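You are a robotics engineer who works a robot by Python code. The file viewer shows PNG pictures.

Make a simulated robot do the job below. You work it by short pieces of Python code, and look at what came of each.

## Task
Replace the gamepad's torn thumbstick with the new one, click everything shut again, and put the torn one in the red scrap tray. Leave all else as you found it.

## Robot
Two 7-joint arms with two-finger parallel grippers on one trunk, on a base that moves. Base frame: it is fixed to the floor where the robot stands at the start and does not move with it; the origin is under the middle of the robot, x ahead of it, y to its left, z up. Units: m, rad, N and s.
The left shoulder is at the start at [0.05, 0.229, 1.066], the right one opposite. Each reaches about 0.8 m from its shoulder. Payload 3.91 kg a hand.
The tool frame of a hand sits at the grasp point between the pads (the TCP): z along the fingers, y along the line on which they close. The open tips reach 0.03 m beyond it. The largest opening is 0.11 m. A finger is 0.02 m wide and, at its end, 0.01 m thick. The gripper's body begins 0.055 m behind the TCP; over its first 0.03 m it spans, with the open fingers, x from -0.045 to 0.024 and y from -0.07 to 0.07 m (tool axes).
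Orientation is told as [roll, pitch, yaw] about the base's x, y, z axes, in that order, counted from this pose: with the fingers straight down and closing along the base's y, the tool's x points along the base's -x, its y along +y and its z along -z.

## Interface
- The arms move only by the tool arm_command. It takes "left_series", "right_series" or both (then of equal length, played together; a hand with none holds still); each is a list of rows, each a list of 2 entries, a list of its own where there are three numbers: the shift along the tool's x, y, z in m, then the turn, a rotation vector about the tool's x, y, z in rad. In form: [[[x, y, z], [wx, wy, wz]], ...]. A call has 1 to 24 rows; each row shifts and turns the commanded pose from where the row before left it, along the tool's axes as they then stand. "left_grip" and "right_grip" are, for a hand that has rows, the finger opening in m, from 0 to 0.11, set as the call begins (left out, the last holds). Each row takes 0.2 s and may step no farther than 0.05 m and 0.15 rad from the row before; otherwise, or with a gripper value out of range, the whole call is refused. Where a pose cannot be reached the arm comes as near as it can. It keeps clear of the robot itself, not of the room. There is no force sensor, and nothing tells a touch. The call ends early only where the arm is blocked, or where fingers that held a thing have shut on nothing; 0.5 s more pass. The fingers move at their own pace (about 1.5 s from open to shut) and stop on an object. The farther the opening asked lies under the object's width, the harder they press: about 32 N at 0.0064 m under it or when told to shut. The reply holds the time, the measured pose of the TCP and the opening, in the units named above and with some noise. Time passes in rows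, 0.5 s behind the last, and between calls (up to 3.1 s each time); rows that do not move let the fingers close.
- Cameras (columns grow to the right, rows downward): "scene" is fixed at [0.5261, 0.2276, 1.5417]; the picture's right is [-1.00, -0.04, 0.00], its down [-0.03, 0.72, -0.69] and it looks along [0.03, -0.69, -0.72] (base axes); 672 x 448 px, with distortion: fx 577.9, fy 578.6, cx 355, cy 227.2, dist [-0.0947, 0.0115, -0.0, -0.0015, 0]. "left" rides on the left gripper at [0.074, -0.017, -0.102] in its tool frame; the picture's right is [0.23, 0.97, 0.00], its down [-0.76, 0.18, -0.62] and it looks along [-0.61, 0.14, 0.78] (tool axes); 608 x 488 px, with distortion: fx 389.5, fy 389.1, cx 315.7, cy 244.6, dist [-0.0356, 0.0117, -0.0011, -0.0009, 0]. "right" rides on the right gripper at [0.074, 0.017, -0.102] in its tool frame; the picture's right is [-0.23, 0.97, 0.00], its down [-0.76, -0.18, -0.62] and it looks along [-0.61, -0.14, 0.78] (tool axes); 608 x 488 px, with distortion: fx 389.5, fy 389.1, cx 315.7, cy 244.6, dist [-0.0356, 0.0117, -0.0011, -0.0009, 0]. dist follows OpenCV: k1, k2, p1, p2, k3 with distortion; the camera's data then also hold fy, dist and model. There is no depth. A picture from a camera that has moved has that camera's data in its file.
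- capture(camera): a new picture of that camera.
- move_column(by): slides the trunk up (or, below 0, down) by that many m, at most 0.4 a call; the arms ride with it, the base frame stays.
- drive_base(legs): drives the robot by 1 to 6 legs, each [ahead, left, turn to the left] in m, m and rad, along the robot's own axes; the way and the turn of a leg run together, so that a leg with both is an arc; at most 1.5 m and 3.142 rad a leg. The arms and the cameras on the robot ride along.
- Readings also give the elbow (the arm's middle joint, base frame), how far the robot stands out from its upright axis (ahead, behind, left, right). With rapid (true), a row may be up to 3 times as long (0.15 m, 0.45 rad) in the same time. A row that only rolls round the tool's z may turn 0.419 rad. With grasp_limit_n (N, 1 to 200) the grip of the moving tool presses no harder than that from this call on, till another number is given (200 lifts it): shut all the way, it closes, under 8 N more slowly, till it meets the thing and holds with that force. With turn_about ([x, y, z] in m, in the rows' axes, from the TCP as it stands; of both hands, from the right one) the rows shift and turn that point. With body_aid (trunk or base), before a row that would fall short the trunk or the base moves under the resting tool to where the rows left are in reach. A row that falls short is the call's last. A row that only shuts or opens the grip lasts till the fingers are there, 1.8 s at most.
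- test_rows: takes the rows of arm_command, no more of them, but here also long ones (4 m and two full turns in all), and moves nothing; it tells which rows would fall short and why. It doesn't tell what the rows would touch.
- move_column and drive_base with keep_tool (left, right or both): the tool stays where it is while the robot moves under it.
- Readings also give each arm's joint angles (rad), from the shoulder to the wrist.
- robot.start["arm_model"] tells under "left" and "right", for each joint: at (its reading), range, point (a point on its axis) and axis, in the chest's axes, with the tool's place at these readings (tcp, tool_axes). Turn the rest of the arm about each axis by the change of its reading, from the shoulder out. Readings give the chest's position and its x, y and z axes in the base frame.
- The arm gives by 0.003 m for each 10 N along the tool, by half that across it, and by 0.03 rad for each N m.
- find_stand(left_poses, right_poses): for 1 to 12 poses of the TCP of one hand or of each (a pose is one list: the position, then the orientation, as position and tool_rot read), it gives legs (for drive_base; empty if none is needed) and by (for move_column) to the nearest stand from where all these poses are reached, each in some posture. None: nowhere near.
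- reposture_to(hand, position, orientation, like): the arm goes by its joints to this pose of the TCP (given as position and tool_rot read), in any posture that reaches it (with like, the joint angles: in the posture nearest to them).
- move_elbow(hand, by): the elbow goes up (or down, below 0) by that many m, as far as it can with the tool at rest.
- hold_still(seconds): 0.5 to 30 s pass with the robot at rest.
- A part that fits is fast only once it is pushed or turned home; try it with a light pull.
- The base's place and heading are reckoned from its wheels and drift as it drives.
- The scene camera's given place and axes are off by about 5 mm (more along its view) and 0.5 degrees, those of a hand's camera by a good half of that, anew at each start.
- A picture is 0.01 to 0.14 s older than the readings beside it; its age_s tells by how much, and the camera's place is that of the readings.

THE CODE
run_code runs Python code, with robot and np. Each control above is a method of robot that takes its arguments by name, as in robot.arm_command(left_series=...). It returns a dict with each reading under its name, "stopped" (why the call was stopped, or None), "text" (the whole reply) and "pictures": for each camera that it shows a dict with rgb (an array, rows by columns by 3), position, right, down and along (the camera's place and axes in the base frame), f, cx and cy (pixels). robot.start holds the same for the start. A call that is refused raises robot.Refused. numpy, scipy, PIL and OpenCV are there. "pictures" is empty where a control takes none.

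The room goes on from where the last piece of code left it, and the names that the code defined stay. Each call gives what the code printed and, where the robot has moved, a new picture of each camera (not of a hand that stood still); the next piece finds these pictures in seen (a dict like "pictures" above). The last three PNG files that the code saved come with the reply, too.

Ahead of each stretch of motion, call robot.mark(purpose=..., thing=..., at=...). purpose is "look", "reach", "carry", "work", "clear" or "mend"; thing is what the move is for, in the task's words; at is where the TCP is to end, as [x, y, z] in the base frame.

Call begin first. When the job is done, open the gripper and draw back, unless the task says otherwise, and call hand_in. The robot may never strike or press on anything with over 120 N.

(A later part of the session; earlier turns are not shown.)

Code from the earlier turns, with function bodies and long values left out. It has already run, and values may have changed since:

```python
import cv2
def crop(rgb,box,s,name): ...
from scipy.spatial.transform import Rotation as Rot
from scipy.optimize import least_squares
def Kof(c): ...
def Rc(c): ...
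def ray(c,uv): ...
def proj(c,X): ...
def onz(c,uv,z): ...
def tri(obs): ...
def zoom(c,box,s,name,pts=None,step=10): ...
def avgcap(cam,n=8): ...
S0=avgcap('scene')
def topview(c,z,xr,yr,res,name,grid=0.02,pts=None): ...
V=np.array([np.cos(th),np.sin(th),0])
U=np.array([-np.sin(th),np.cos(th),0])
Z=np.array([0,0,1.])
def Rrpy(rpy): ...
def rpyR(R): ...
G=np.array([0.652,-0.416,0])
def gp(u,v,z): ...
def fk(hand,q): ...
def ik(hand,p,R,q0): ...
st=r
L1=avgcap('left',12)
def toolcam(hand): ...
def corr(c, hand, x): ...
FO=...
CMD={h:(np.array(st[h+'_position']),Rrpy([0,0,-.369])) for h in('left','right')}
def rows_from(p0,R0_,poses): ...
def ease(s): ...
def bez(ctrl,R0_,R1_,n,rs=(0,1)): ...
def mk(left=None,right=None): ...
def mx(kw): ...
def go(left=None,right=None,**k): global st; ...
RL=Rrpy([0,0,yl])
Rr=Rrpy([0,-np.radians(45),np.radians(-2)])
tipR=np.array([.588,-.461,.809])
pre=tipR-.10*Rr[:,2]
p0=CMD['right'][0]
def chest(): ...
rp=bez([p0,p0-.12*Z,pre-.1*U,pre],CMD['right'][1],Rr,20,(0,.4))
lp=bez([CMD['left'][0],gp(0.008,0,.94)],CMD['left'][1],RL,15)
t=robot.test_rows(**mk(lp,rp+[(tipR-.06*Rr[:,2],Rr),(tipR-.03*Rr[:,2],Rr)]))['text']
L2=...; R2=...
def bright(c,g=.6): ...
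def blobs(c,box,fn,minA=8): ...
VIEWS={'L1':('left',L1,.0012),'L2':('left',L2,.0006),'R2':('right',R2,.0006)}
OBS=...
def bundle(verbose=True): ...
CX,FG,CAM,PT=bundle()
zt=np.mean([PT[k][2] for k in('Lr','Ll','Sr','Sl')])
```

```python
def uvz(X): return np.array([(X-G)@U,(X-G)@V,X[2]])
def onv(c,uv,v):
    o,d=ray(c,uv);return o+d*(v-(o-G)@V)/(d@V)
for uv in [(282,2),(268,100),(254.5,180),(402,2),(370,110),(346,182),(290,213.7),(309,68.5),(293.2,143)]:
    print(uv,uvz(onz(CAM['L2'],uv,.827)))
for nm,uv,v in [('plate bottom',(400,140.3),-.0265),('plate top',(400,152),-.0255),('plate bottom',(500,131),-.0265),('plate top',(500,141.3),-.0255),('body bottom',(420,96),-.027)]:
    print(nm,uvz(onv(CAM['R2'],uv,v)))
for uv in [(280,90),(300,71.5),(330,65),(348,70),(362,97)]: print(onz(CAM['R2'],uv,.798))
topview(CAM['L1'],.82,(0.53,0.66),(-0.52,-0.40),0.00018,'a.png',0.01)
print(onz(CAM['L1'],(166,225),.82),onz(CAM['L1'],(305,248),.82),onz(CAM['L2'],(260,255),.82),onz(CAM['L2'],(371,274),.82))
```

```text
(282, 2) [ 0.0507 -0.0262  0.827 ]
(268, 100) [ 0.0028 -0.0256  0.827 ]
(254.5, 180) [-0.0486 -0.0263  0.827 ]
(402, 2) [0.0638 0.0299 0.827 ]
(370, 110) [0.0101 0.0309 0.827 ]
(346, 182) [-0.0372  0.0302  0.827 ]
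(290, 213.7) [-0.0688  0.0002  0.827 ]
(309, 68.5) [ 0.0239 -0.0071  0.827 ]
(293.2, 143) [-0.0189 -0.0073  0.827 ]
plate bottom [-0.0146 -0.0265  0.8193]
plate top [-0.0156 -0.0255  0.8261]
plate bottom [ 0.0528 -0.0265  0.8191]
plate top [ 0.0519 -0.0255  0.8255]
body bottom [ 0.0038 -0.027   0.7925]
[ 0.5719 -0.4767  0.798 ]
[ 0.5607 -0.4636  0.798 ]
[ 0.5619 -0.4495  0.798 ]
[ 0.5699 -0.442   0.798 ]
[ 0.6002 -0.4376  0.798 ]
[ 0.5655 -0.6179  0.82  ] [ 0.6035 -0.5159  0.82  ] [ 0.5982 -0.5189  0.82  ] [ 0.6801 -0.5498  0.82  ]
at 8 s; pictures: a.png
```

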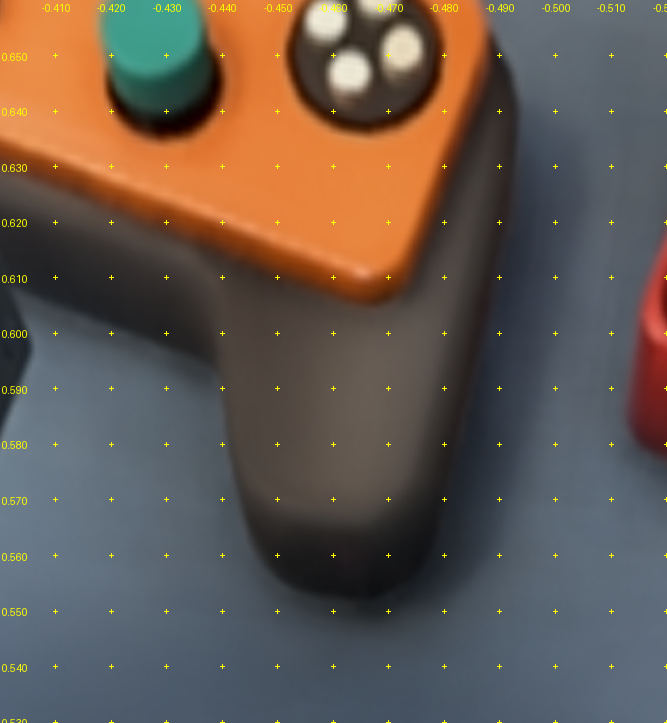

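```python
def rebase(h,k=1.):
    p,R=CMD[h];pm=np.array(st[h+'_position']);rv=Rot.from_matrix(Rrpy(st[h+'_tool_rot'])@R.T).as_rotvec()
    CMD[h]=(p+k*(pm-p),Rot.from_rotvec(k*rv).as_matrix()@R)
def line(h,p,n,R=None): return bez([CMD[h][0],p],CMD[h][1],CMD[h][1] if R is None else R,n)
rebase('left',.8);rebase('right',.6)
tipR=np.array([.590,-.4605,.806]);gR=tipR-.03*Rr[:,2]
gL=gp(.0022,.0022,.8518)
robot.mark(purpose='reach',thing='gamepad handle',at=gR.tolist())
go(line('left',gp(.004,.002,.895),5,RL),line('right',gR,5,Rr))
L3=avgcap('left',12);R3=avgcap('right',12);st3=st
if not st['stopped']:
    robot.mark(purpose='reach',thing='gamepad faceplate',at=gL.tolist())
    go(line('left',gL,5,RL),line('right',gR,5),right_grip=.03,left_grip=.07)
    L4=avgcap('left',12);R4=avgcap('right',12);st4=st
```

```text
stopped None t 9.2 chest [0.0995, -0.3232, 1.0655]
left [0.6549, -0.4109, 0.8934] [0.002, 0.001, -1.926] w 0.0801 err mm [-0.4  2.1 -1.6] rot [ 0.    -0.002  0.003] [1.545, 0.408, -1.464, 1.288, 1.517, -1.656, -0.682]
right [0.5684, -0.46, 0.8275] [0.002, -0.786, -0.035] w 0.0701 err mm [-0.4 -0.2  0.3] rot [ 0.001 -0.001  0.001] [0.895, 0.241, -1.206, 1.864, 0.293, -1.461, 0.991]
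stopped None t 10.5 chest [0.0996, -0.3233, 1.0654]
left [0.6538, -0.4137, 0.8512] [-0.007, 0.0, -1.927] w 0.0701 err mm [-1.   1.  -0.6] rot [0.002 0.007 0.002] [1.471, 0.401, -1.482, 1.276, 1.475, -1.595, -0.689]
right [0.5683, -0.4601, 0.8272] [0.002, -0.786, -0.035] w 0.0421 err mm [-0.5 -0.3 -0. ] rot [ 0.001 -0.001  0.001] [0.895, 0.241, -1.206, 1.864, 0.295, -1.461, 0.993]
at 11 s; pictures: scene, right, left
```

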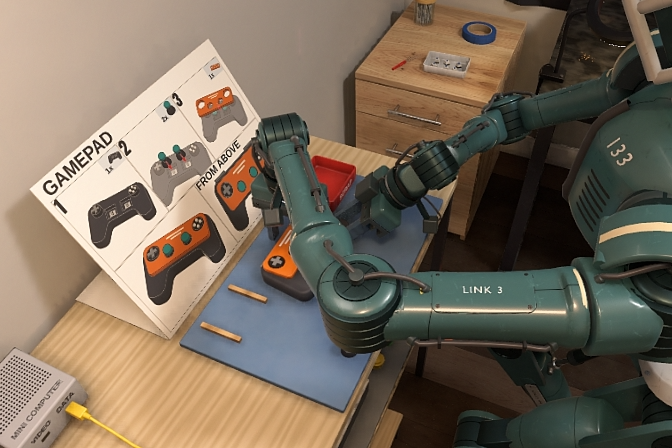

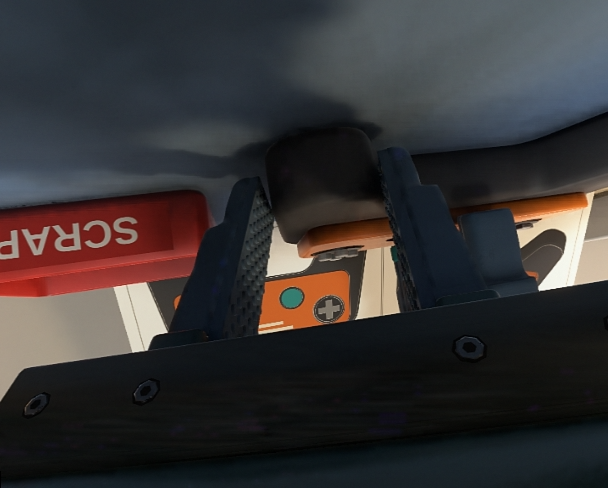

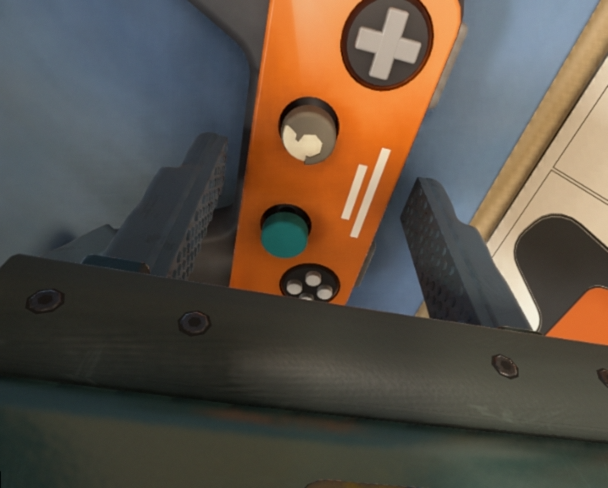

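```python
c4=corr(L4,'left',CX['left']);c3=corr(L3,'left',CX['left']);r4=corr(R4,'right',CX['right']);r3=corr(R3,'right',CX['right'])
zoom(bright(L4,.8),(200,80,460,310),5,'a.png',pts=proj(c4,list(PT.values())))
edge=[gp(u,-.0262,z) for u in np.arange(-.06,.07,.01) for z in(.8193,.827)]
zoom(bright(R4,.5),(280,160,600,300),4.5,'b.png',pts=proj(r4,edge+list(PT.values())[:4]))
zoom(bright(L3,.8),(200,40,460,270),5,'c.png',pts=proj(c3,list(PT.values())))
for c in (c3,c4): print({k:proj(c,p)[0].round(1).tolist() for k,p in PT.items()})
print([tuple(map(float,b)) for b in blobs(L3,(275,100,390,270),lambda r,g,b:(b>100)&(r>120))])
print([tuple(map(float,b)) for b in blobs(L4,(275,140,400,300),lambda r,g,b:(b>85)&(r>100))])
```

```text
{'bn': [298.4, 236.8], 'br': [308.2, 249.1], 'bl': [314.2, 229.0], 'bf': [323.6, 241.7], 'good': [291.1, 189.9], 'Lr': [347.9, 190.3], 'Ll': [373.1, 113.0], 'Sr': [340.3, 174.7], 'Sl': [354.9, 126.9]}
{'bn': [294.5, 289.7], 'br': [306.3, 303.0], 'bl': [313.4, 281.5], 'bf': [324.8, 295.2], 'good': [284.4, 240.9], 'Lr': [354.5, 238.0], 'Ll': [387.5, 149.0], 'Sr': [345.4, 220.6], 'Sl': [364.2, 165.5]}
[(303.8, 107.53, 447.0), (357.84, 148.87, 629.0), (344.82, 148.49, 379.0), (311.78, 227.23, 94.0), (296.11, 235.04, 88.0), (321.29, 239.79, 90.0), (305.82, 247.32, 78.0)]
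[(302.97, 147.67, 601.0), (328.12, 142.65, 60.0), (370.16, 191.01, 847.0), (353.83, 191.13, 520.0), (312.64, 280.05, 130.0), (293.78, 288.55, 122.0), (324.25, 293.56, 125.0), (306.28, 298.05, 23.0)]
at 11 s; pictures: a.png, b.png, c.png
```

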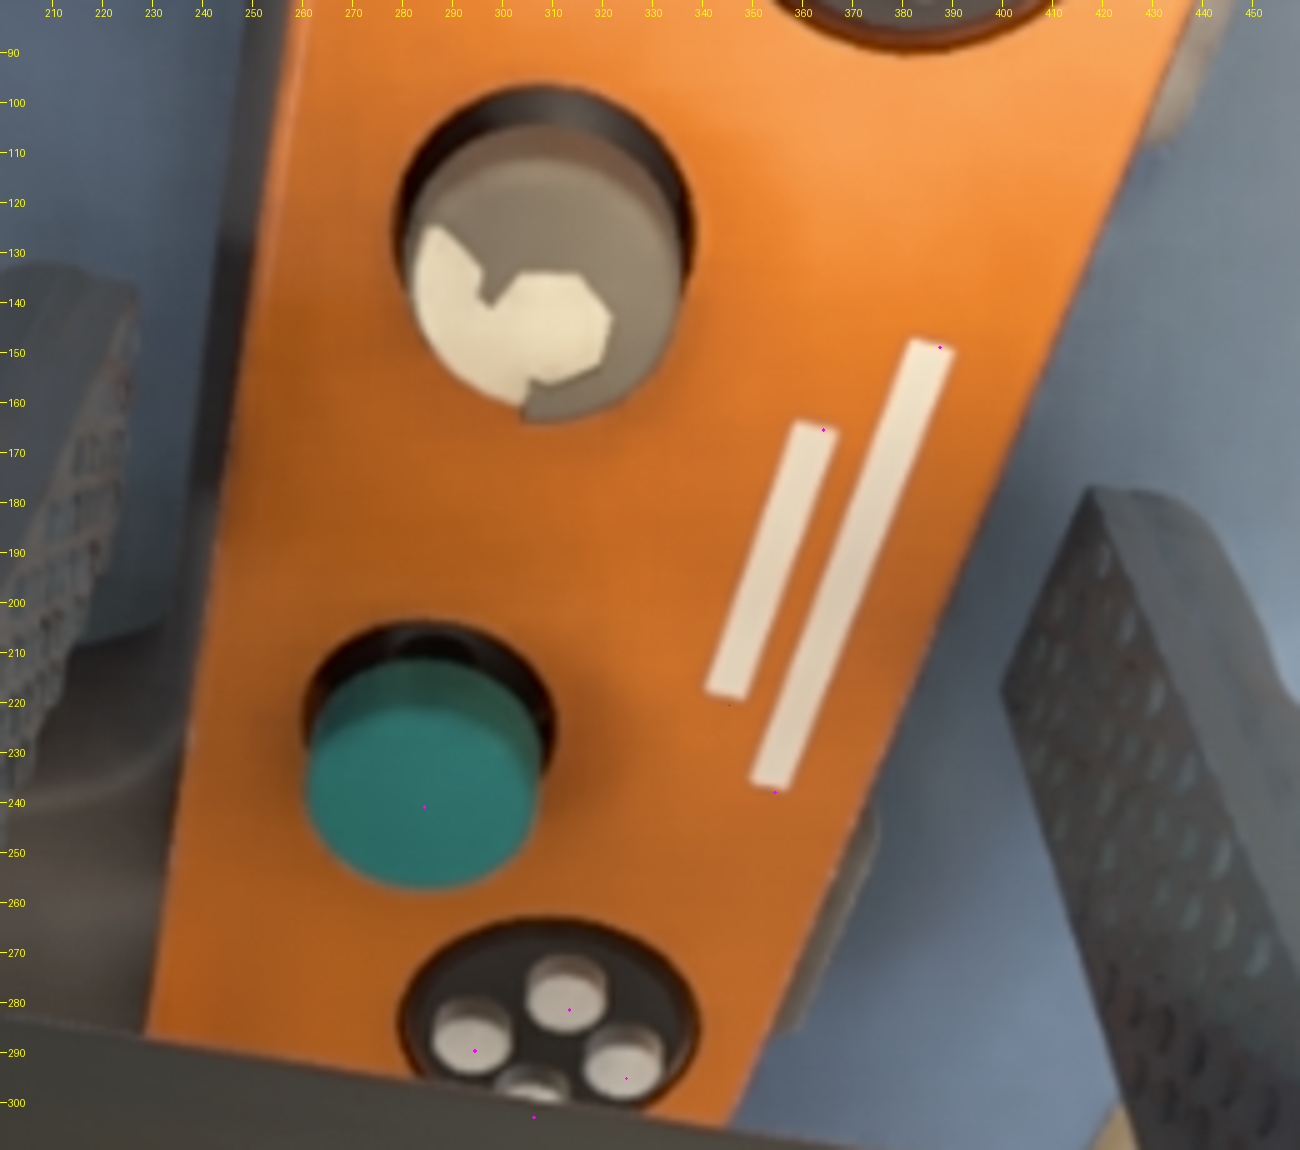

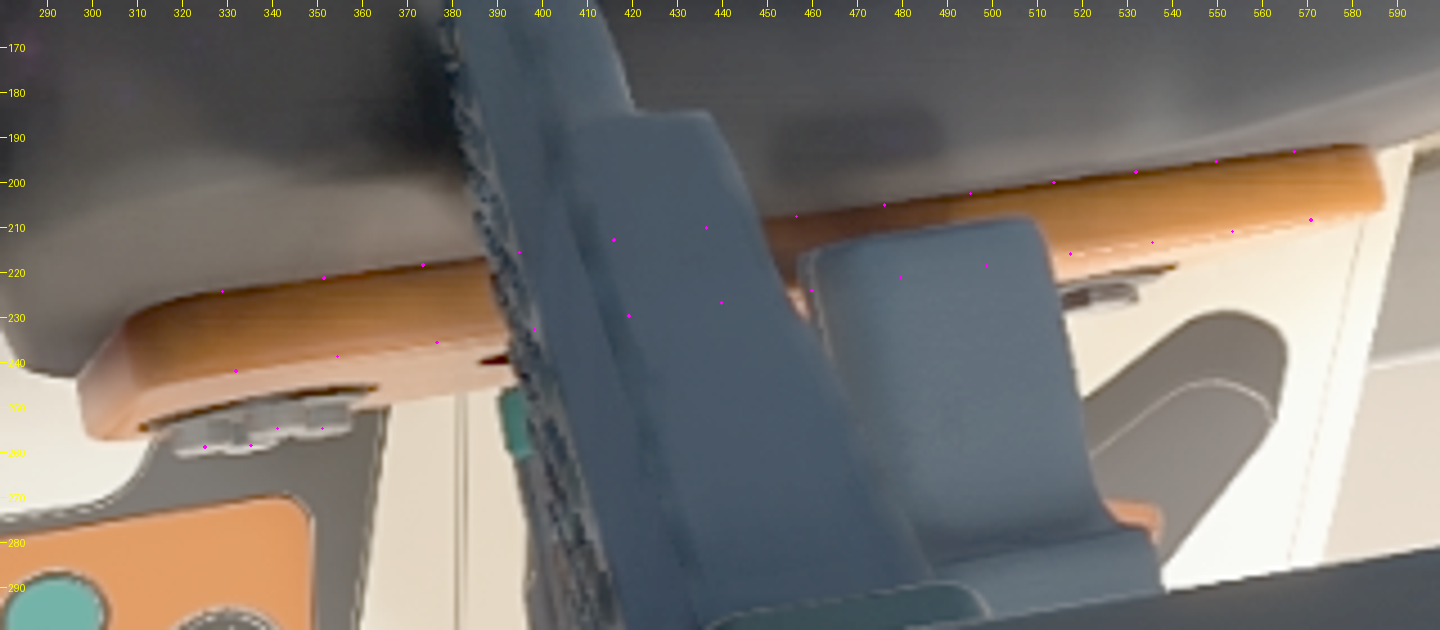

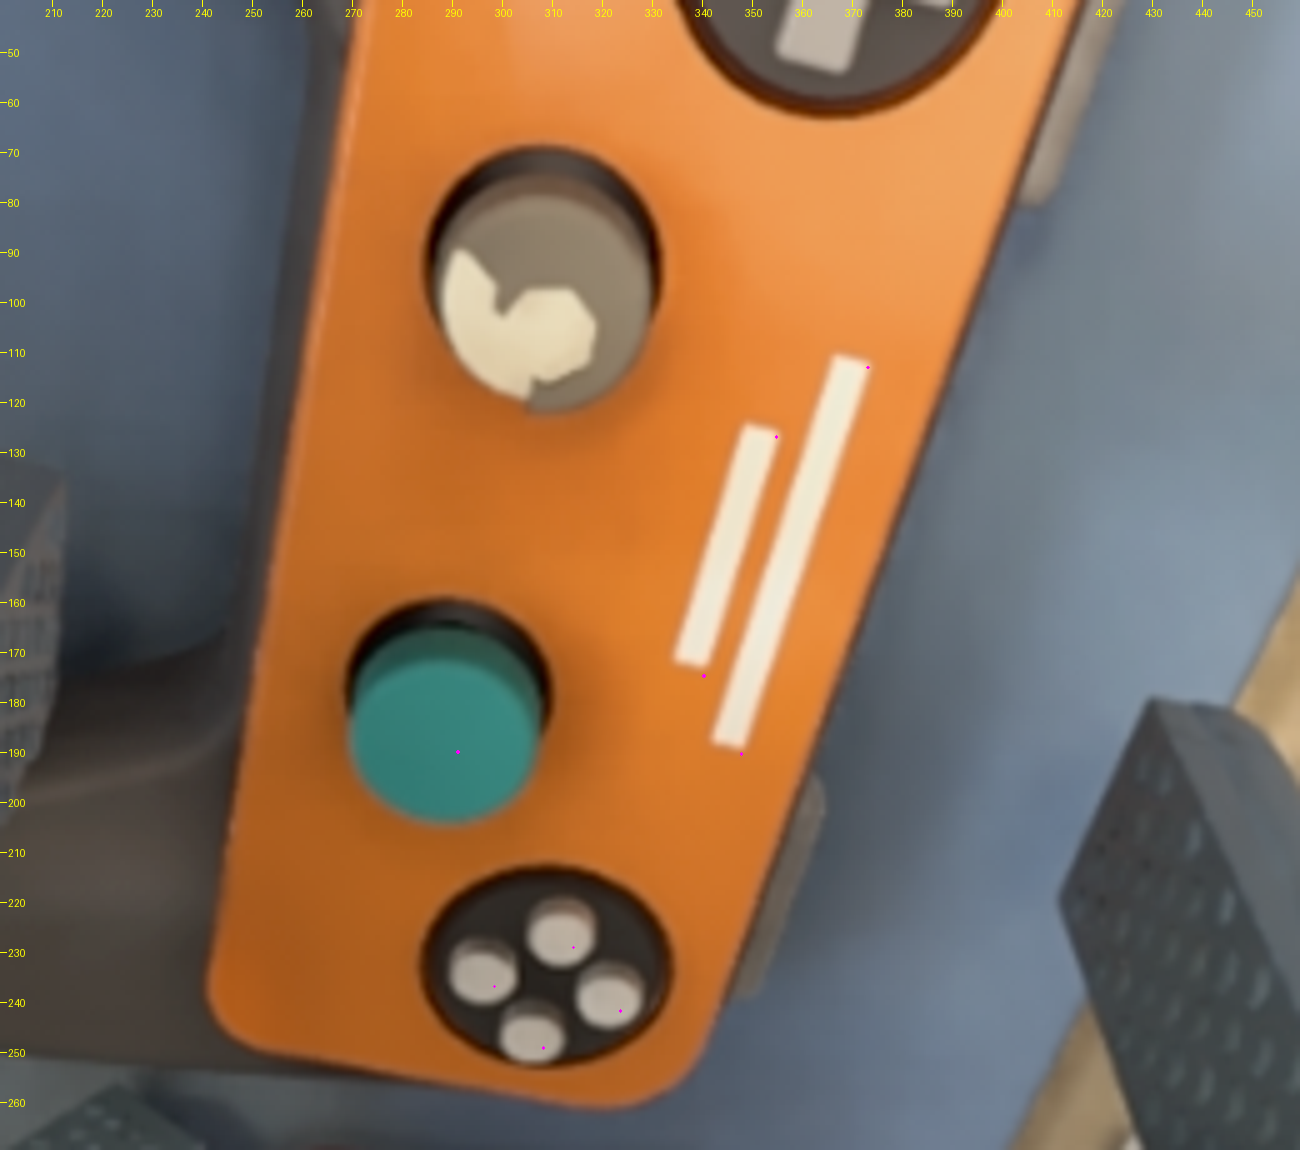

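```python
VIEWS['L3']=('left',L3,.0007);VIEWS['L4']=('left',L4,.0008)
for k,a,b in [('bn',(296.11,235.04),(293.78,288.55)),('br',(305.82,247.32),None),('bl',(311.78,227.23),(312.64,280.05)),('bf',(321.29,239.79),(324.25,293.56)),('good',(288.3,188),(283.5,239.3)),('Lr',(345,188.5),(353.3,236.7)),('Ll',(369.7,111),(386,148.3)),('Sr',(337.7,172.4),(344.5,218.7)),('Sl',(351.9,124.9),(362.9,164.5))]:
    OBS[k]['L3']=a
    if b: OBS[k]['L4']=b
FO['left']=FO['left'][:7]+[([.01,-.035,.03],(227,136.7)),([.01,.035,.03],(417.5,176.5)),([-.01,.035,.03],(399.6,217.3))]
CX,FG,CAM,PT=bundle()
def tcp_of(c,hand='left'):
    t=corr(toolcam(hand),hand,CX[hand]);Rt=Rc(c)@Rc(t).T
    return np.array(c['position'])-Rt@t['position'],Rt
p,R=tcp_of(CAM['L4']);print('tcp',uvz(p),Rot.from_matrix(R@RL.T).as_rotvec(),'tip',uvz(p+.03*R[:,2]))
r4=corr(R4,'right',CX['right'])
print(uvz(onv(r4,(485,210),-.037)),uvz(onv(r4,(495,202),-.0262)),uvz(onv(r4,(535,213),-.0255)))
zt=np.mean([PT[k][2] for k in('Lr','Ll','Sr','Sl')])-.0002
for uv in [(257.5,80),(243,185),(229,283),(437,80),(392,190),(347,298)]: print(uvz(onz(CAM['L4'],uv,zt-.0005)))
print('torn',uvz(onz(CAM['L4'],(309,138.5),PT['good'][2])))
```

```text
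left [ 0.2 -0.2  0.1  0.9  0.1  0.3 -0.2  0.1  0.3 -0.4 -0.1 -0.1 -0.2 -0.1 -0.4 -0.4  0.1 -0.1  0.   0.1]
right [-0.  -0.3 -0.1  0.3  0.2  0.8 -0.3 -1.3 -0.1  0.   0.1  0.5]
L1 [-0.1 -0.1 -0.   0.1 -0.   0.  -0.1  0.  -0.1  0.3  0.2 -0.2  0.   0.1  0.2 -0.3 -0.1  0.1] [ 0.0003  0.0001  0.0001  0.0003  0.0003 -0.    ]
L2 [ 0.  -0.1 -0.  -0.1  0.  -0.   0.1 -0.  -0.2 -0.  -0.   0.2 -0.1  0.2  0.2 -0.1 -0.1  0. ] [-0.0002 -0.0003  0.0003  0.0002 -0.0003 -0.0002]
R2 [-0.1  0.3 -0.  -0.  -0.1  0.   0.1 -0.1  0.1 -0.3] [ 0.0002  0.0003  0.0001  0.0005  0.0004 -0.0002]
L3 [-0.1  0.   0.   0.  -0.  -0.1  0.1  0.  -0.  -0.1  0.1 -0.1  0.2  0.1 -0.   0.1 -0.   0. ] [-0.0003  0.0008 -0.0003 -0.0005  0.0005  0.0005]
L4 [ 0.  -0.1 -0.   0.  -0.1  0.1  0.1  0.1  0.   0.  -0.1 -0.2  0.   0.1  0.  -0.1] [ 0.0001 -0.0001 -0.0005 -0.0002 -0.     -0.0001]
{'left': array([-0.0024, -0.0012, -0.    , -0.0021, -0.0011,  0.0053]), 'right': array([-0.0014, -0.0021,  0.0028,  0.0042, -0.0024, -0.0033])} [-0.0002  0.0012 -0.0002]
sd [0.0005 0.0006 0.0008 0.0034 0.0035 0.0015 0.0007 0.0006 0.0008 0.0042 0.0038 0.0017 0.0001 0.0002 0.0005] [0.0005 0.0005 0.001 ]
bn [ 0.6364 -0.4634  0.8301] u -0.0498 v 0.0020
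br [ 0.6404 -0.4723  0.8303] u -0.0568 v 0.0089
bl [ 0.6455 -0.4593  0.8302] u -0.0428 v 0.0091
bf [ 0.6495 -0.4683  0.8302] u -0.0499 v 0.0160
good [ 0.6383 -0.4305  0.8364] u -0.0184 v -0.0077
Lr [ 0.665  -0.4401  0.8269] u -0.0180 v 0.0206
Ll [ 0.6792 -0.4023  0.8273] u 0.0223 v 0.0206
Sr [ 0.6622 -0.4307  0.8268] u -0.0102 v 0.0147
Sl [ 0.6708 -0.4075  0.8274] u 0.0146 v 0.0146
tcp [0.0022 0.0018 0.852 ] [0.0014 0.0067 0.0009] tip [0.0021 0.0016 0.822 ]
[ 0.0065 -0.037   0.8239] [ 0.02   -0.0262  0.819 ] [ 0.0403 -0.0255  0.8266]
[ 0.0347 -0.0261  0.8264]
[-0.0042 -0.0264  0.8264]
[-0.0569 -0.027   0.8264]
[0.0476 0.029  0.8264]
[0.0064 0.0287 0.8264]
[-0.0541  0.0282  0.8264]
torn [ 0.0236 -0.0069  0.8364]
at 11 s; pictures: none, as the robot has not moved
```

```python
go(line('left',CMD['left'][0]-.0015*Z,1)*4,left_grip=.045)
L5=avgcap('left',12);R5=avgcap('right',12);st5=st;cmd5=CMD['left']
zoom(bright(R5,.5),(280,160,600,300),4.5,'b.png')
```

```text
stopped None t 11.4 chest [0.0995, -0.3233, 1.0654]
left [0.6534, -0.4138, 0.8509] [0.001, 0.003, -1.928] w 0.0551 err mm [-1.4  0.9  0.6] rot [ 0.002 -0.002  0.001] [1.47, 0.403, -1.485, 1.285, 1.466, -1.59, -0.684]
right [0.5682, -0.4601, 0.8272] [0.002, -0.786, -0.035] w 0.0421 err mm [-0.6 -0.3 -0. ] rot [ 0.001 -0.001  0.001] [0.895, 0.241, -1.206, 1.864, 0.295, -1.461, 0.993]
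at 11 s; pictures: scene, left, b.png
```

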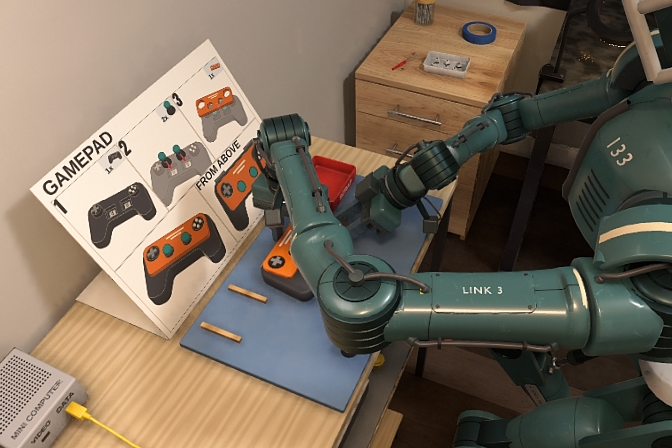

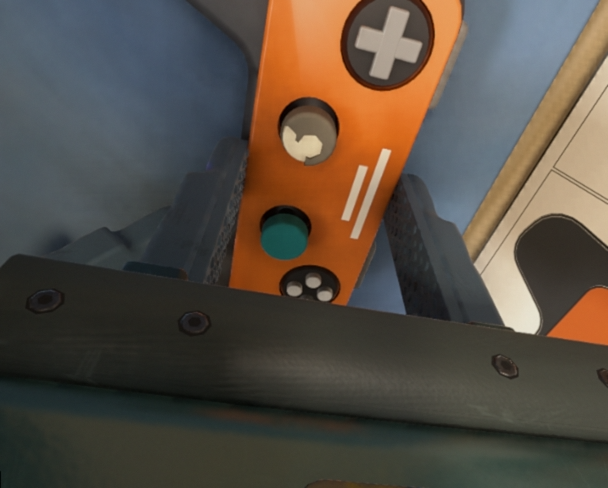

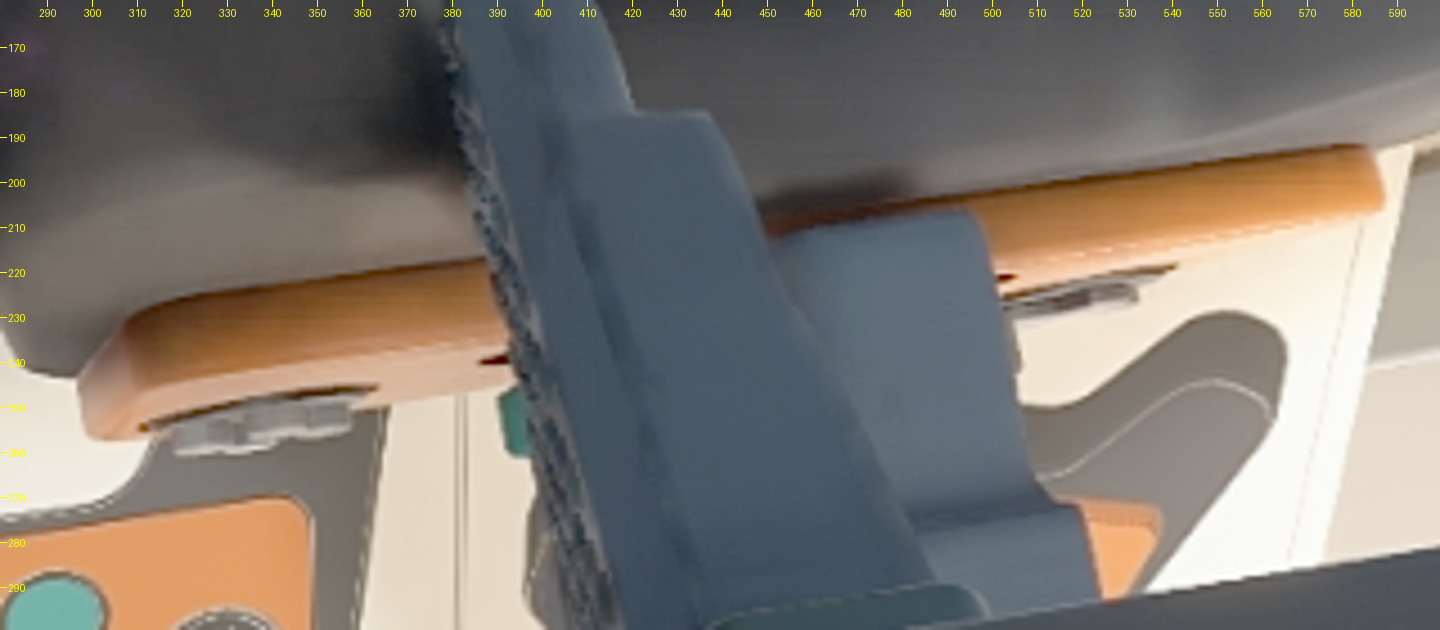

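```python
robot.mark(purpose='work',thing='gamepad faceplate',at=(CMD['left'][0]+.035*Z).tolist())
go(line('left',CMD['left'][0]+.012*Z,6))
L6=avgcap('left',8);R6=avgcap('right',8);st6=st
zoom(bright(R6,.5),(240,100,608,300),4,'b.png')
```

```text
stopped None t 12.9 chest [0.0995, -0.3233, 1.0655]
left [0.6558, -0.4137, 0.8621] [0.001, 0.003, -1.928] w 0.0551 err mm [ 1.   1.  -0.2] rot [ 0.002 -0.002  0.001] [1.485, 0.403, -1.473, 1.285, 1.475, -1.609, -0.682]
right [0.5681, -0.4601, 0.8272] [0.002, -0.786, -0.035] w 0.0421 err mm [-0.7 -0.3 -0. ] rot [ 0.001 -0.001  0.001] [0.895, 0.243, -1.206, 1.864, 0.295, -1.459, 0.993]
at 13 s; pictures: scene, left, b.png
```

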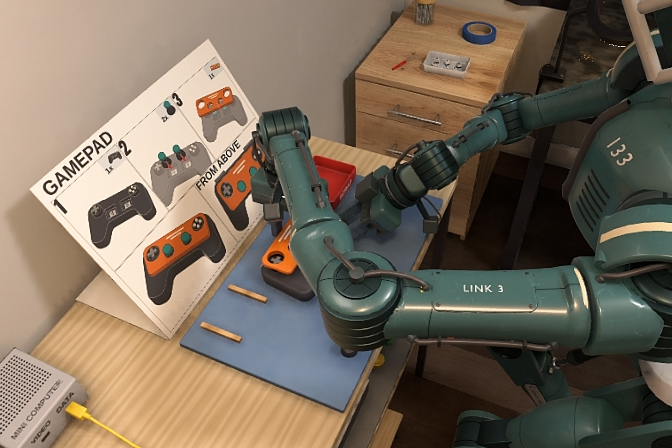

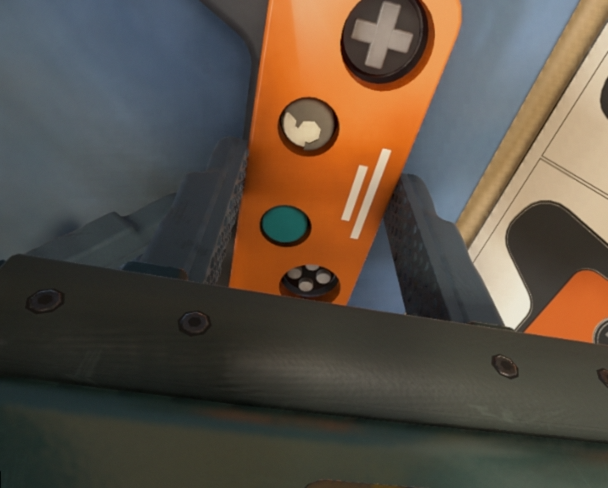

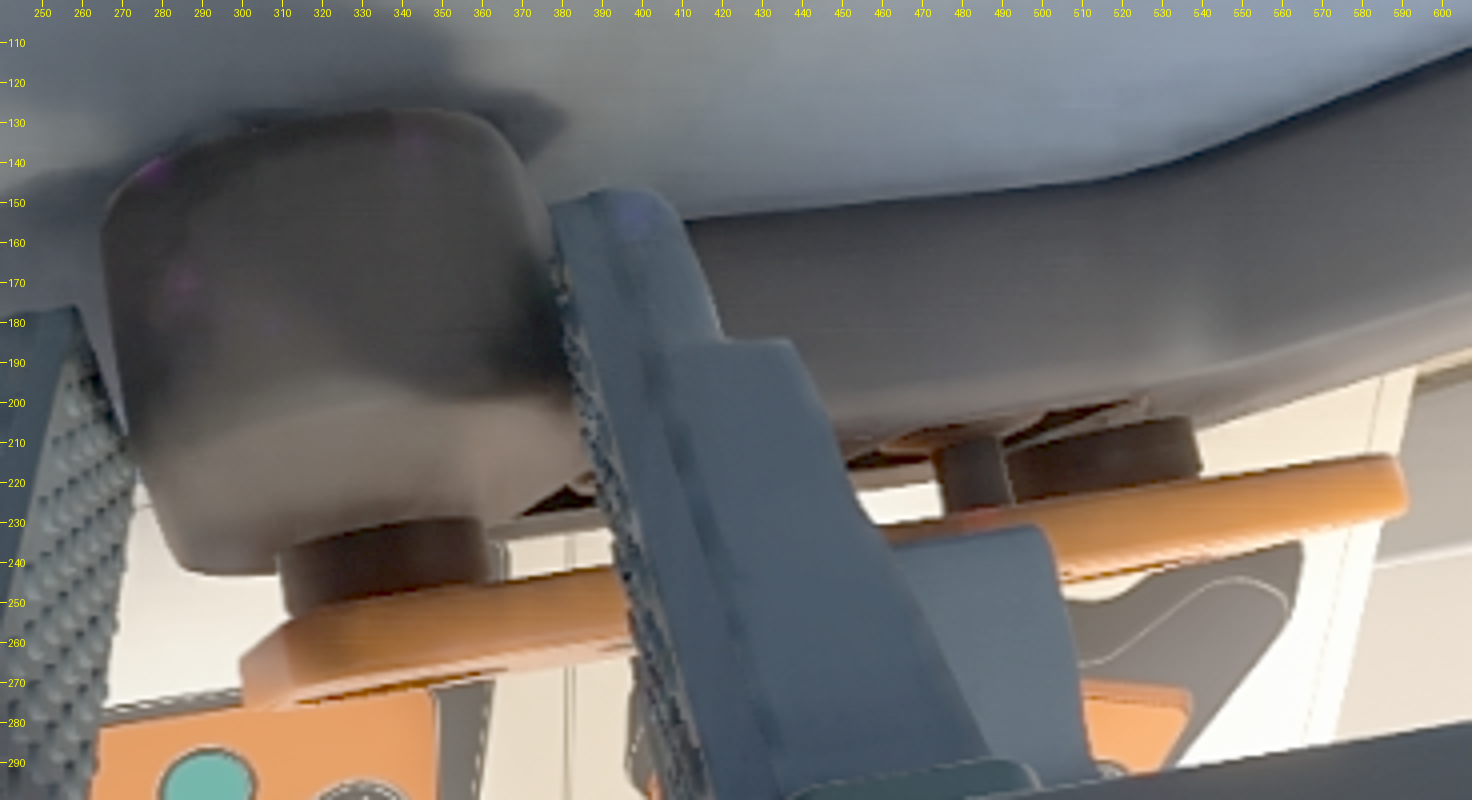

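```python
bl=blobs(S0,(275,210,315,250),lambda r,g,b:(b>140)&(r>170),4);print([tuple(map(float,b)) for b in bl])
def near(uv): return min(bl,key=lambda b:np.hypot(b[0]-uv[0],b[1]-uv[1]))[:2]
SO=[(PT['bn'],near((308,219))),(PT['br'],near((306.5,215))),(PT['bl'],near((303,220))),(PT['bf'],near((301,216.5))),((PT['Lr']+PT['Ll'])/2,near((285,237.5))),((PT['Sr']+PT['Sl'])/2,near((288.3,238.5))),(PT['good'],(305.2,230))]
def scorr(x):
    c=dict(S0);c['position']=S0['position']+x[:3];M=Rc(S0)@Rot.from_rotvec(x[3:]).as_matrix();c['right'],c['down'],c['along']=M.T;return c
s=least_squares(lambda x:np.r_[((proj(scorr(x),[a for a,b in SO])-np.array([b for a,b in SO]))/.3).ravel(),x[:3]/.007,x[3:]/.01],np.zeros(6));SC=scorr(s.x);print(s.x,s.fun[:14].round(1))
zoom(S0,(190,275,280,350),12,'a.png')
zoom(S0,(330,325,370,365),16,'b.png')
zoom(L1,(570,280,608,325),16,'c.png')
```

```text
[(306.37, 215.08, 7.0), (301.06, 216.63, 7.0), (308.37, 219.02, 10.0), (302.89, 220.35, 9.0), (284.78, 237.64, 35.0), (288.02, 238.49, 21.0), (295.21, 246.76, 26.0)]
[ 0.001   0.002  -0.0018 -0.0026 -0.0006  0.0018] [-0.1 -0.4  0.5 -0.1 -0.2  0.3 -0.  -0.1  0.3 -0.4 -0.   0.1 -0.3  0.7]
at 13 s; pictures: a.png, b.png, c.png
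```

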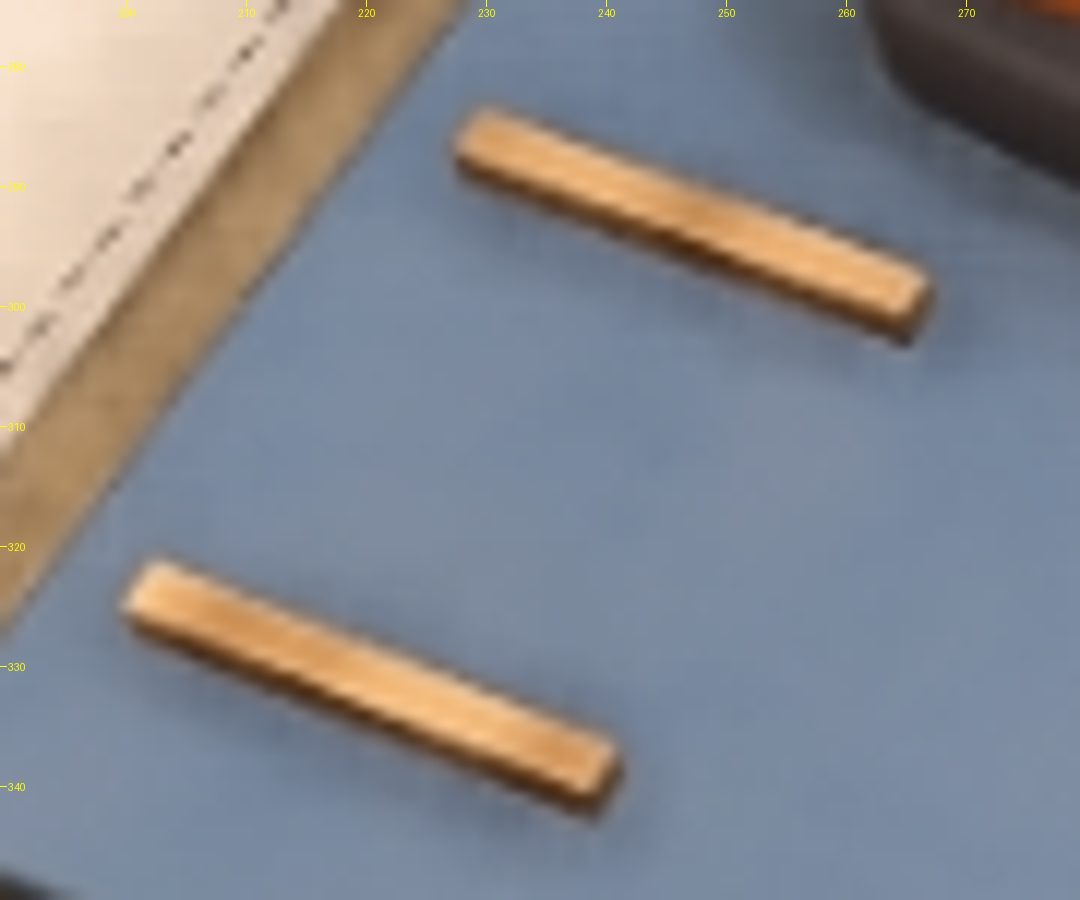

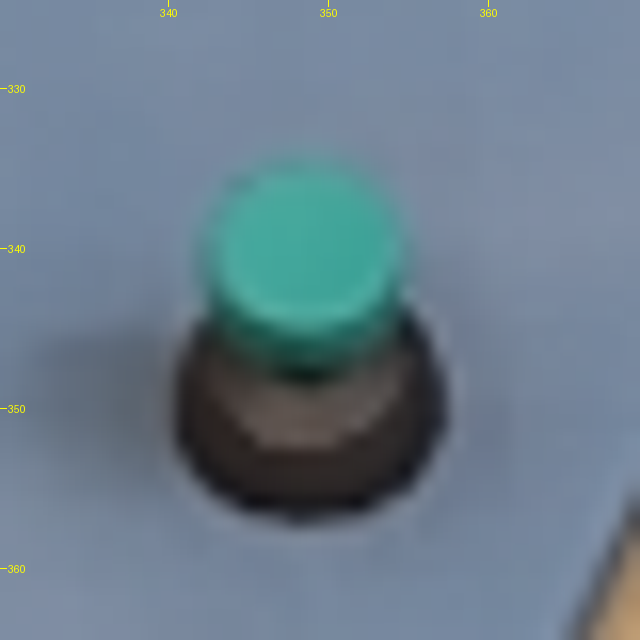

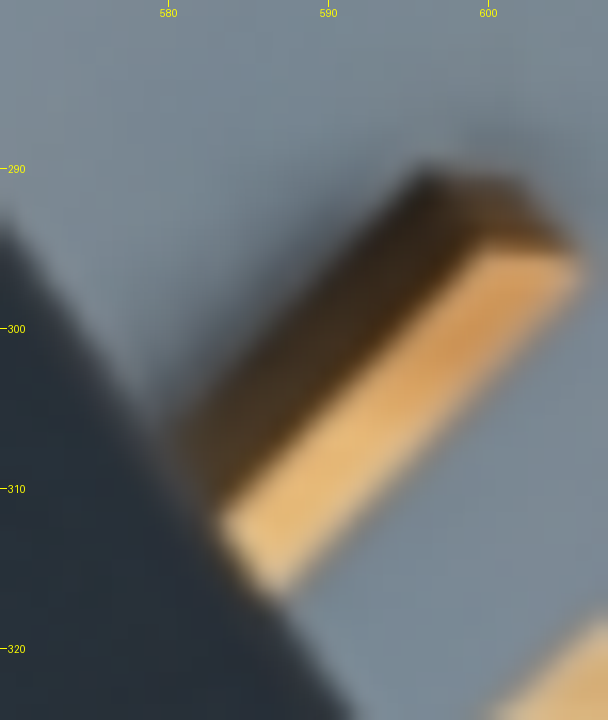

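```python
X,e=tri([(SC,(266.2,299.5)),(CAM['L1'],(603,295.3))]);print(uvz(X),e)
X,e=tri([(SC,(267.4,297.7)),(CAM['L1'],(600,294.8)),(CAM['R2'],(555.7,144.5))]);print(uvz(X),e)
X,e=tri([(SC,(265.3,303.3)),(CAM['L1'],(602,290.3))]);print('bottom',uvz(X),e)
E=np.array([uvz(onz(SC,uv,.7985)) for uv in[(228.5,285.3),(266.2,299.5),(201,323),(239.9,338.7)]]);print(E,E.mean(0))
print(uvz(onz(SC,(348.8,350.5),.793)),uvz(onz(SC,(348.4,339.9),.816)),onz(SC,(348.4,339.9),.816))
```

```text
[ 0.1392 -0.0251  0.8426] [0.0049, 0.0049]
[ 0.1261 -0.0158  0.8312] [0.0012, 0.0193, 0.0191]
bottom [ 0.1423 -0.0249  0.8364] [0.0053, 0.0053]
[[0.1091 0.0711 0.7985]
 [0.1102 0.0006 0.7985]
 [0.1894 0.072  0.7985]
 [0.1902 0.002  0.7985]] [0.1497 0.0364 0.7985]
[ 0.142  -0.1558  0.793 ] [ 0.1386 -0.1539  0.816 ] [ 0.5564 -0.2322  0.816 ]
at 13 s; pictures: none, as the robot has not moved
```

```python
print(proj(CAM['L1'],[gp(*e) for e in E]),proj(CAM['R2'],[gp(*e) for e in E]))
X,e=tri([(SC,(239.9,338.7)),(CAM['L1'],(603,295.3))]);print(uvz(X),e)
X,e=tri([(SC,(238.8,342.8)),(CAM['L1'],(602,290.3))]);print('bottom',uvz(X),e)
```

```text
[[493.3864 327.3664]
 [530.7287 280.6449]
 [558.8347 337.1983]
 [601.4598 293.5097]] [[483.0647 151.8691]
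 [539.2863 115.0471]
 [557.0807 144.7827]
 [625.6358 108.8247]]
[0.1909 0.0018 0.8003] [0.0006, 0.0006]
bottom [0.1946 0.0022 0.7931] [0.0001, 0.0001]
at 13 s; pictures: none, as the robot has not moved
```

```python
def path(h,way,n,rad=.03,R1=None,slow0=.3,slow1=.15):
    P=[CMD[h][0]]+[np.array(w,float) for w in way];pts=[P[0]]
    for a,b,c in zip(P[:-2],P[1:-1],P[2:]):
        la,lc=np.linalg.norm(a-b),np.linalg.norm(c-b)
        A=b+(a-b)/la*min(rad,la*.5);C=b+(c-b)/lc*min(rad,lc*.5)
        pts+=[(1-s)**2*A+2*s*(1-s)*b+s*s*C for s in np.linspace(0,1,12)]
    pts=np.array(pts+[P[-1]]);d=np.r_[0,np.cumsum(np.linalg.norm(np.diff(pts,axis=0),axis=1))]
    t=(np.arange(n)+.5)/n;w=np.sin(np.pi*t)**2+slow0*(1-t)+slow1*t;s=np.cumsum(w)/w.sum()
    R0_=CMD[h][1];rv=Rot.from_matrix(R0_.T@(R0_ if R1 is None else R1)).as_rotvec()
    return [(np.array([np.interp(k*d[-1],d,pts[:,j]) for j in range(3)]),R0_@Rot.from_rotvec(rv*k).as_matrix()) for k in s]
pRail=gp(.150,.0364,.8318);p=CMD['left'][0]
lp=path('left',[[p[0],p[1],.892],gp(.150,.0364,.882),pRail],14);print(mx(mk(lp)),[uvz(a).round(3).tolist() for a,_ in lp])
t=robot.test_rows(**mk(lp))['text'];print(t)
if 'every row' in t:
    robot.mark(purpose='carry',thing='gamepad faceplate',at=pRail.tolist())
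    go(lp)
    L7=avgcap('left',8);R7=avgcap('right',8);S7=avgcap('scene');st7=st
    zoom(S7,(170,200,370,370),6,'a.png')
```

```text
{'left_series': array([0.0257, 0.    ])} [[0.002, 0.002, 0.869], [0.002, 0.002, 0.877], [0.008, 0.003, 0.887], [0.023, 0.007, 0.89], [0.043, 0.012, 0.889], [0.066, 0.017, 0.888], [0.091, 0.023, 0.886], [0.116, 0.028, 0.884], [0.138, 0.034, 0.88], [0.149, 0.036, 0.865], [0.15, 0.036, 0.851], [0.15, 0.036, 0.841], [0.15, 0.036, 0.835], [0.15, 0.036, 0.832]]
every row is in reach
stopped None t 16.0 chest [0.0983, -0.3237, 1.066]
left [0.7384, -0.2866, 0.8399] [-0.006, -0.009, -1.928] w 0.0551 err mm [-0.2  1.6  8.1] rot [-0.006  0.009  0.001] [1.438, 0.618, -1.454, 1.126, 1.466, -1.562, -1.059]
right [0.5679, -0.4598, 0.8275] [0.001, -0.786, -0.035] w 0.0421 err mm [-0.9 -0.   0.3] rot [ 0.001 -0.001  0.001] [0.895, 0.241, -1.208, 1.859, 0.293, -1.459, 0.993]
at 16 s; pictures: scene, left, a.png
```

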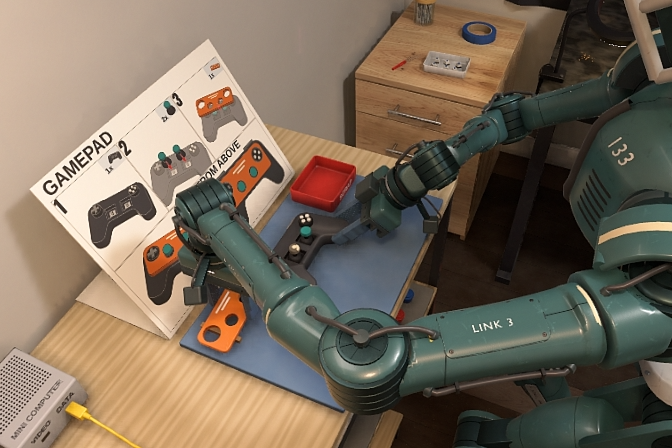

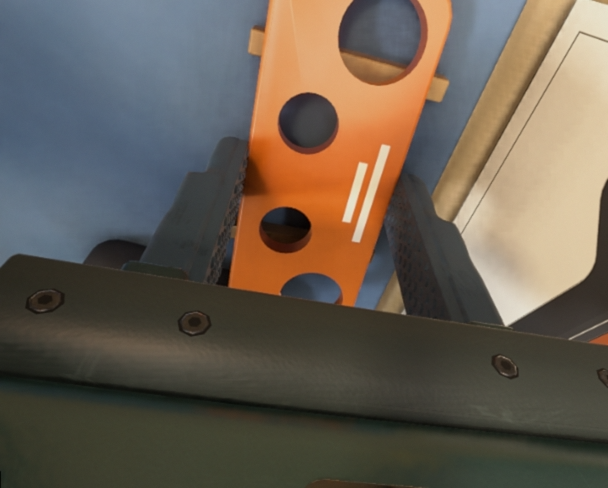

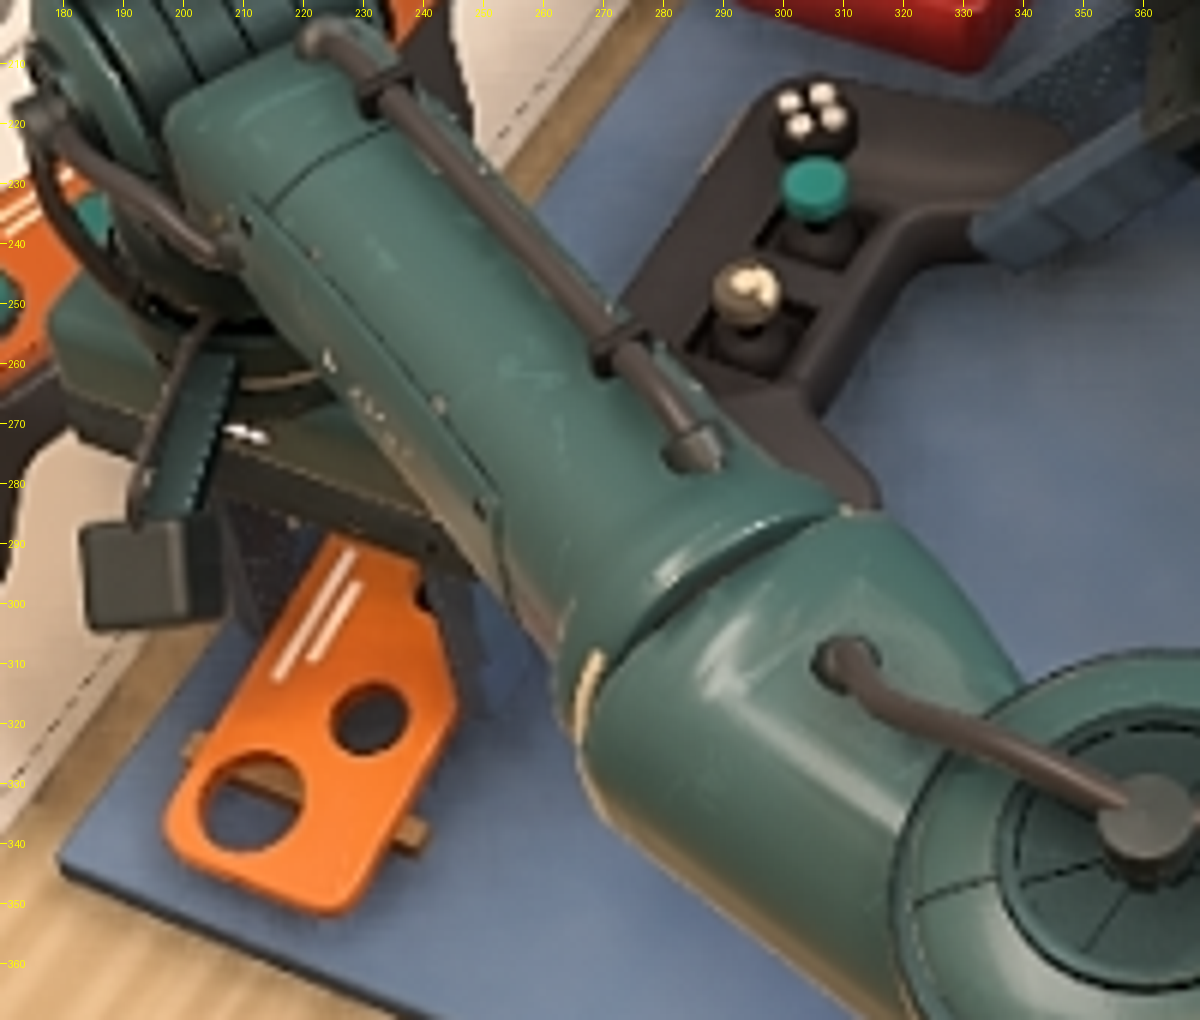

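```python
def orange_edges(c,box=(200,0,480,310)):
    a=c['rgb'].astype(np.float32);s=4
    a=cv2.resize(a[box[1]:box[3],box[0]:box[2]],None,fx=s,fy=s,interpolation=cv2.INTER_CUBIC)
    m=((a[...,0]-a[...,2])>70)&(a[...,0]>1.5*a[...,1])
    cs,_=cv2.findContours(m.astype(np.uint8),cv2.RETR_LIST,cv2.CHAIN_APPROX_NONE)
    return [((k[:,0]+.5)/s-.5+box[:2]) for k in cs if len(k)>80]
zoom(bright(L7,.8),(200,0,470,310),4.5,'a.png')
zoom(bright(R7,.5),(400,80,608,300),5,'b.png')
for c in (L5,L7):
    for k in orange_edges(c):
        e=cv2.fitEllipse(k.astype(np.float32));print(len(k),np.round(e[0],1),np.round(e[1],1))
    print()
print([tuple(map(float,b)) for b in blobs(S7,(275,210,315,250),lambda r,g,b:(b>140)&(r>170),4)])
```

```text
646 [284.3 232. ] [53.7 57.2]
496 [354.4 191.3] [10.1 81.6]
772 [372.1 188. ] [  9.9 149.9]
734 [308.3 130. ] [60.  67.8]
91 [435.6  32.7] [ 2.4 11.4]
5067 [334.1 134.8] [192.4 338.2]

551 [284.6 228.9] [45.3 50.1]
539 [354.7 191. ] [10.5 88.9]
838 [371.9 188.4] [ 10.1 170.3]
106 [344.2  51.5] [ 4.7 10.4]
3927 [331.6 162.2] [158.9 339.8]
384 [261.1  38.6] [10.4 40.6]
1156 [377.1  29.3] [ 95.9 104.1]

[(306.51, 215.09, 9.0), (301.04, 216.42, 7.0), (308.31, 218.89, 8.0), (302.94, 220.31, 8.0), (295.53, 246.66, 23.0)]
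at 16 s; pictures: a.png, b.png
```

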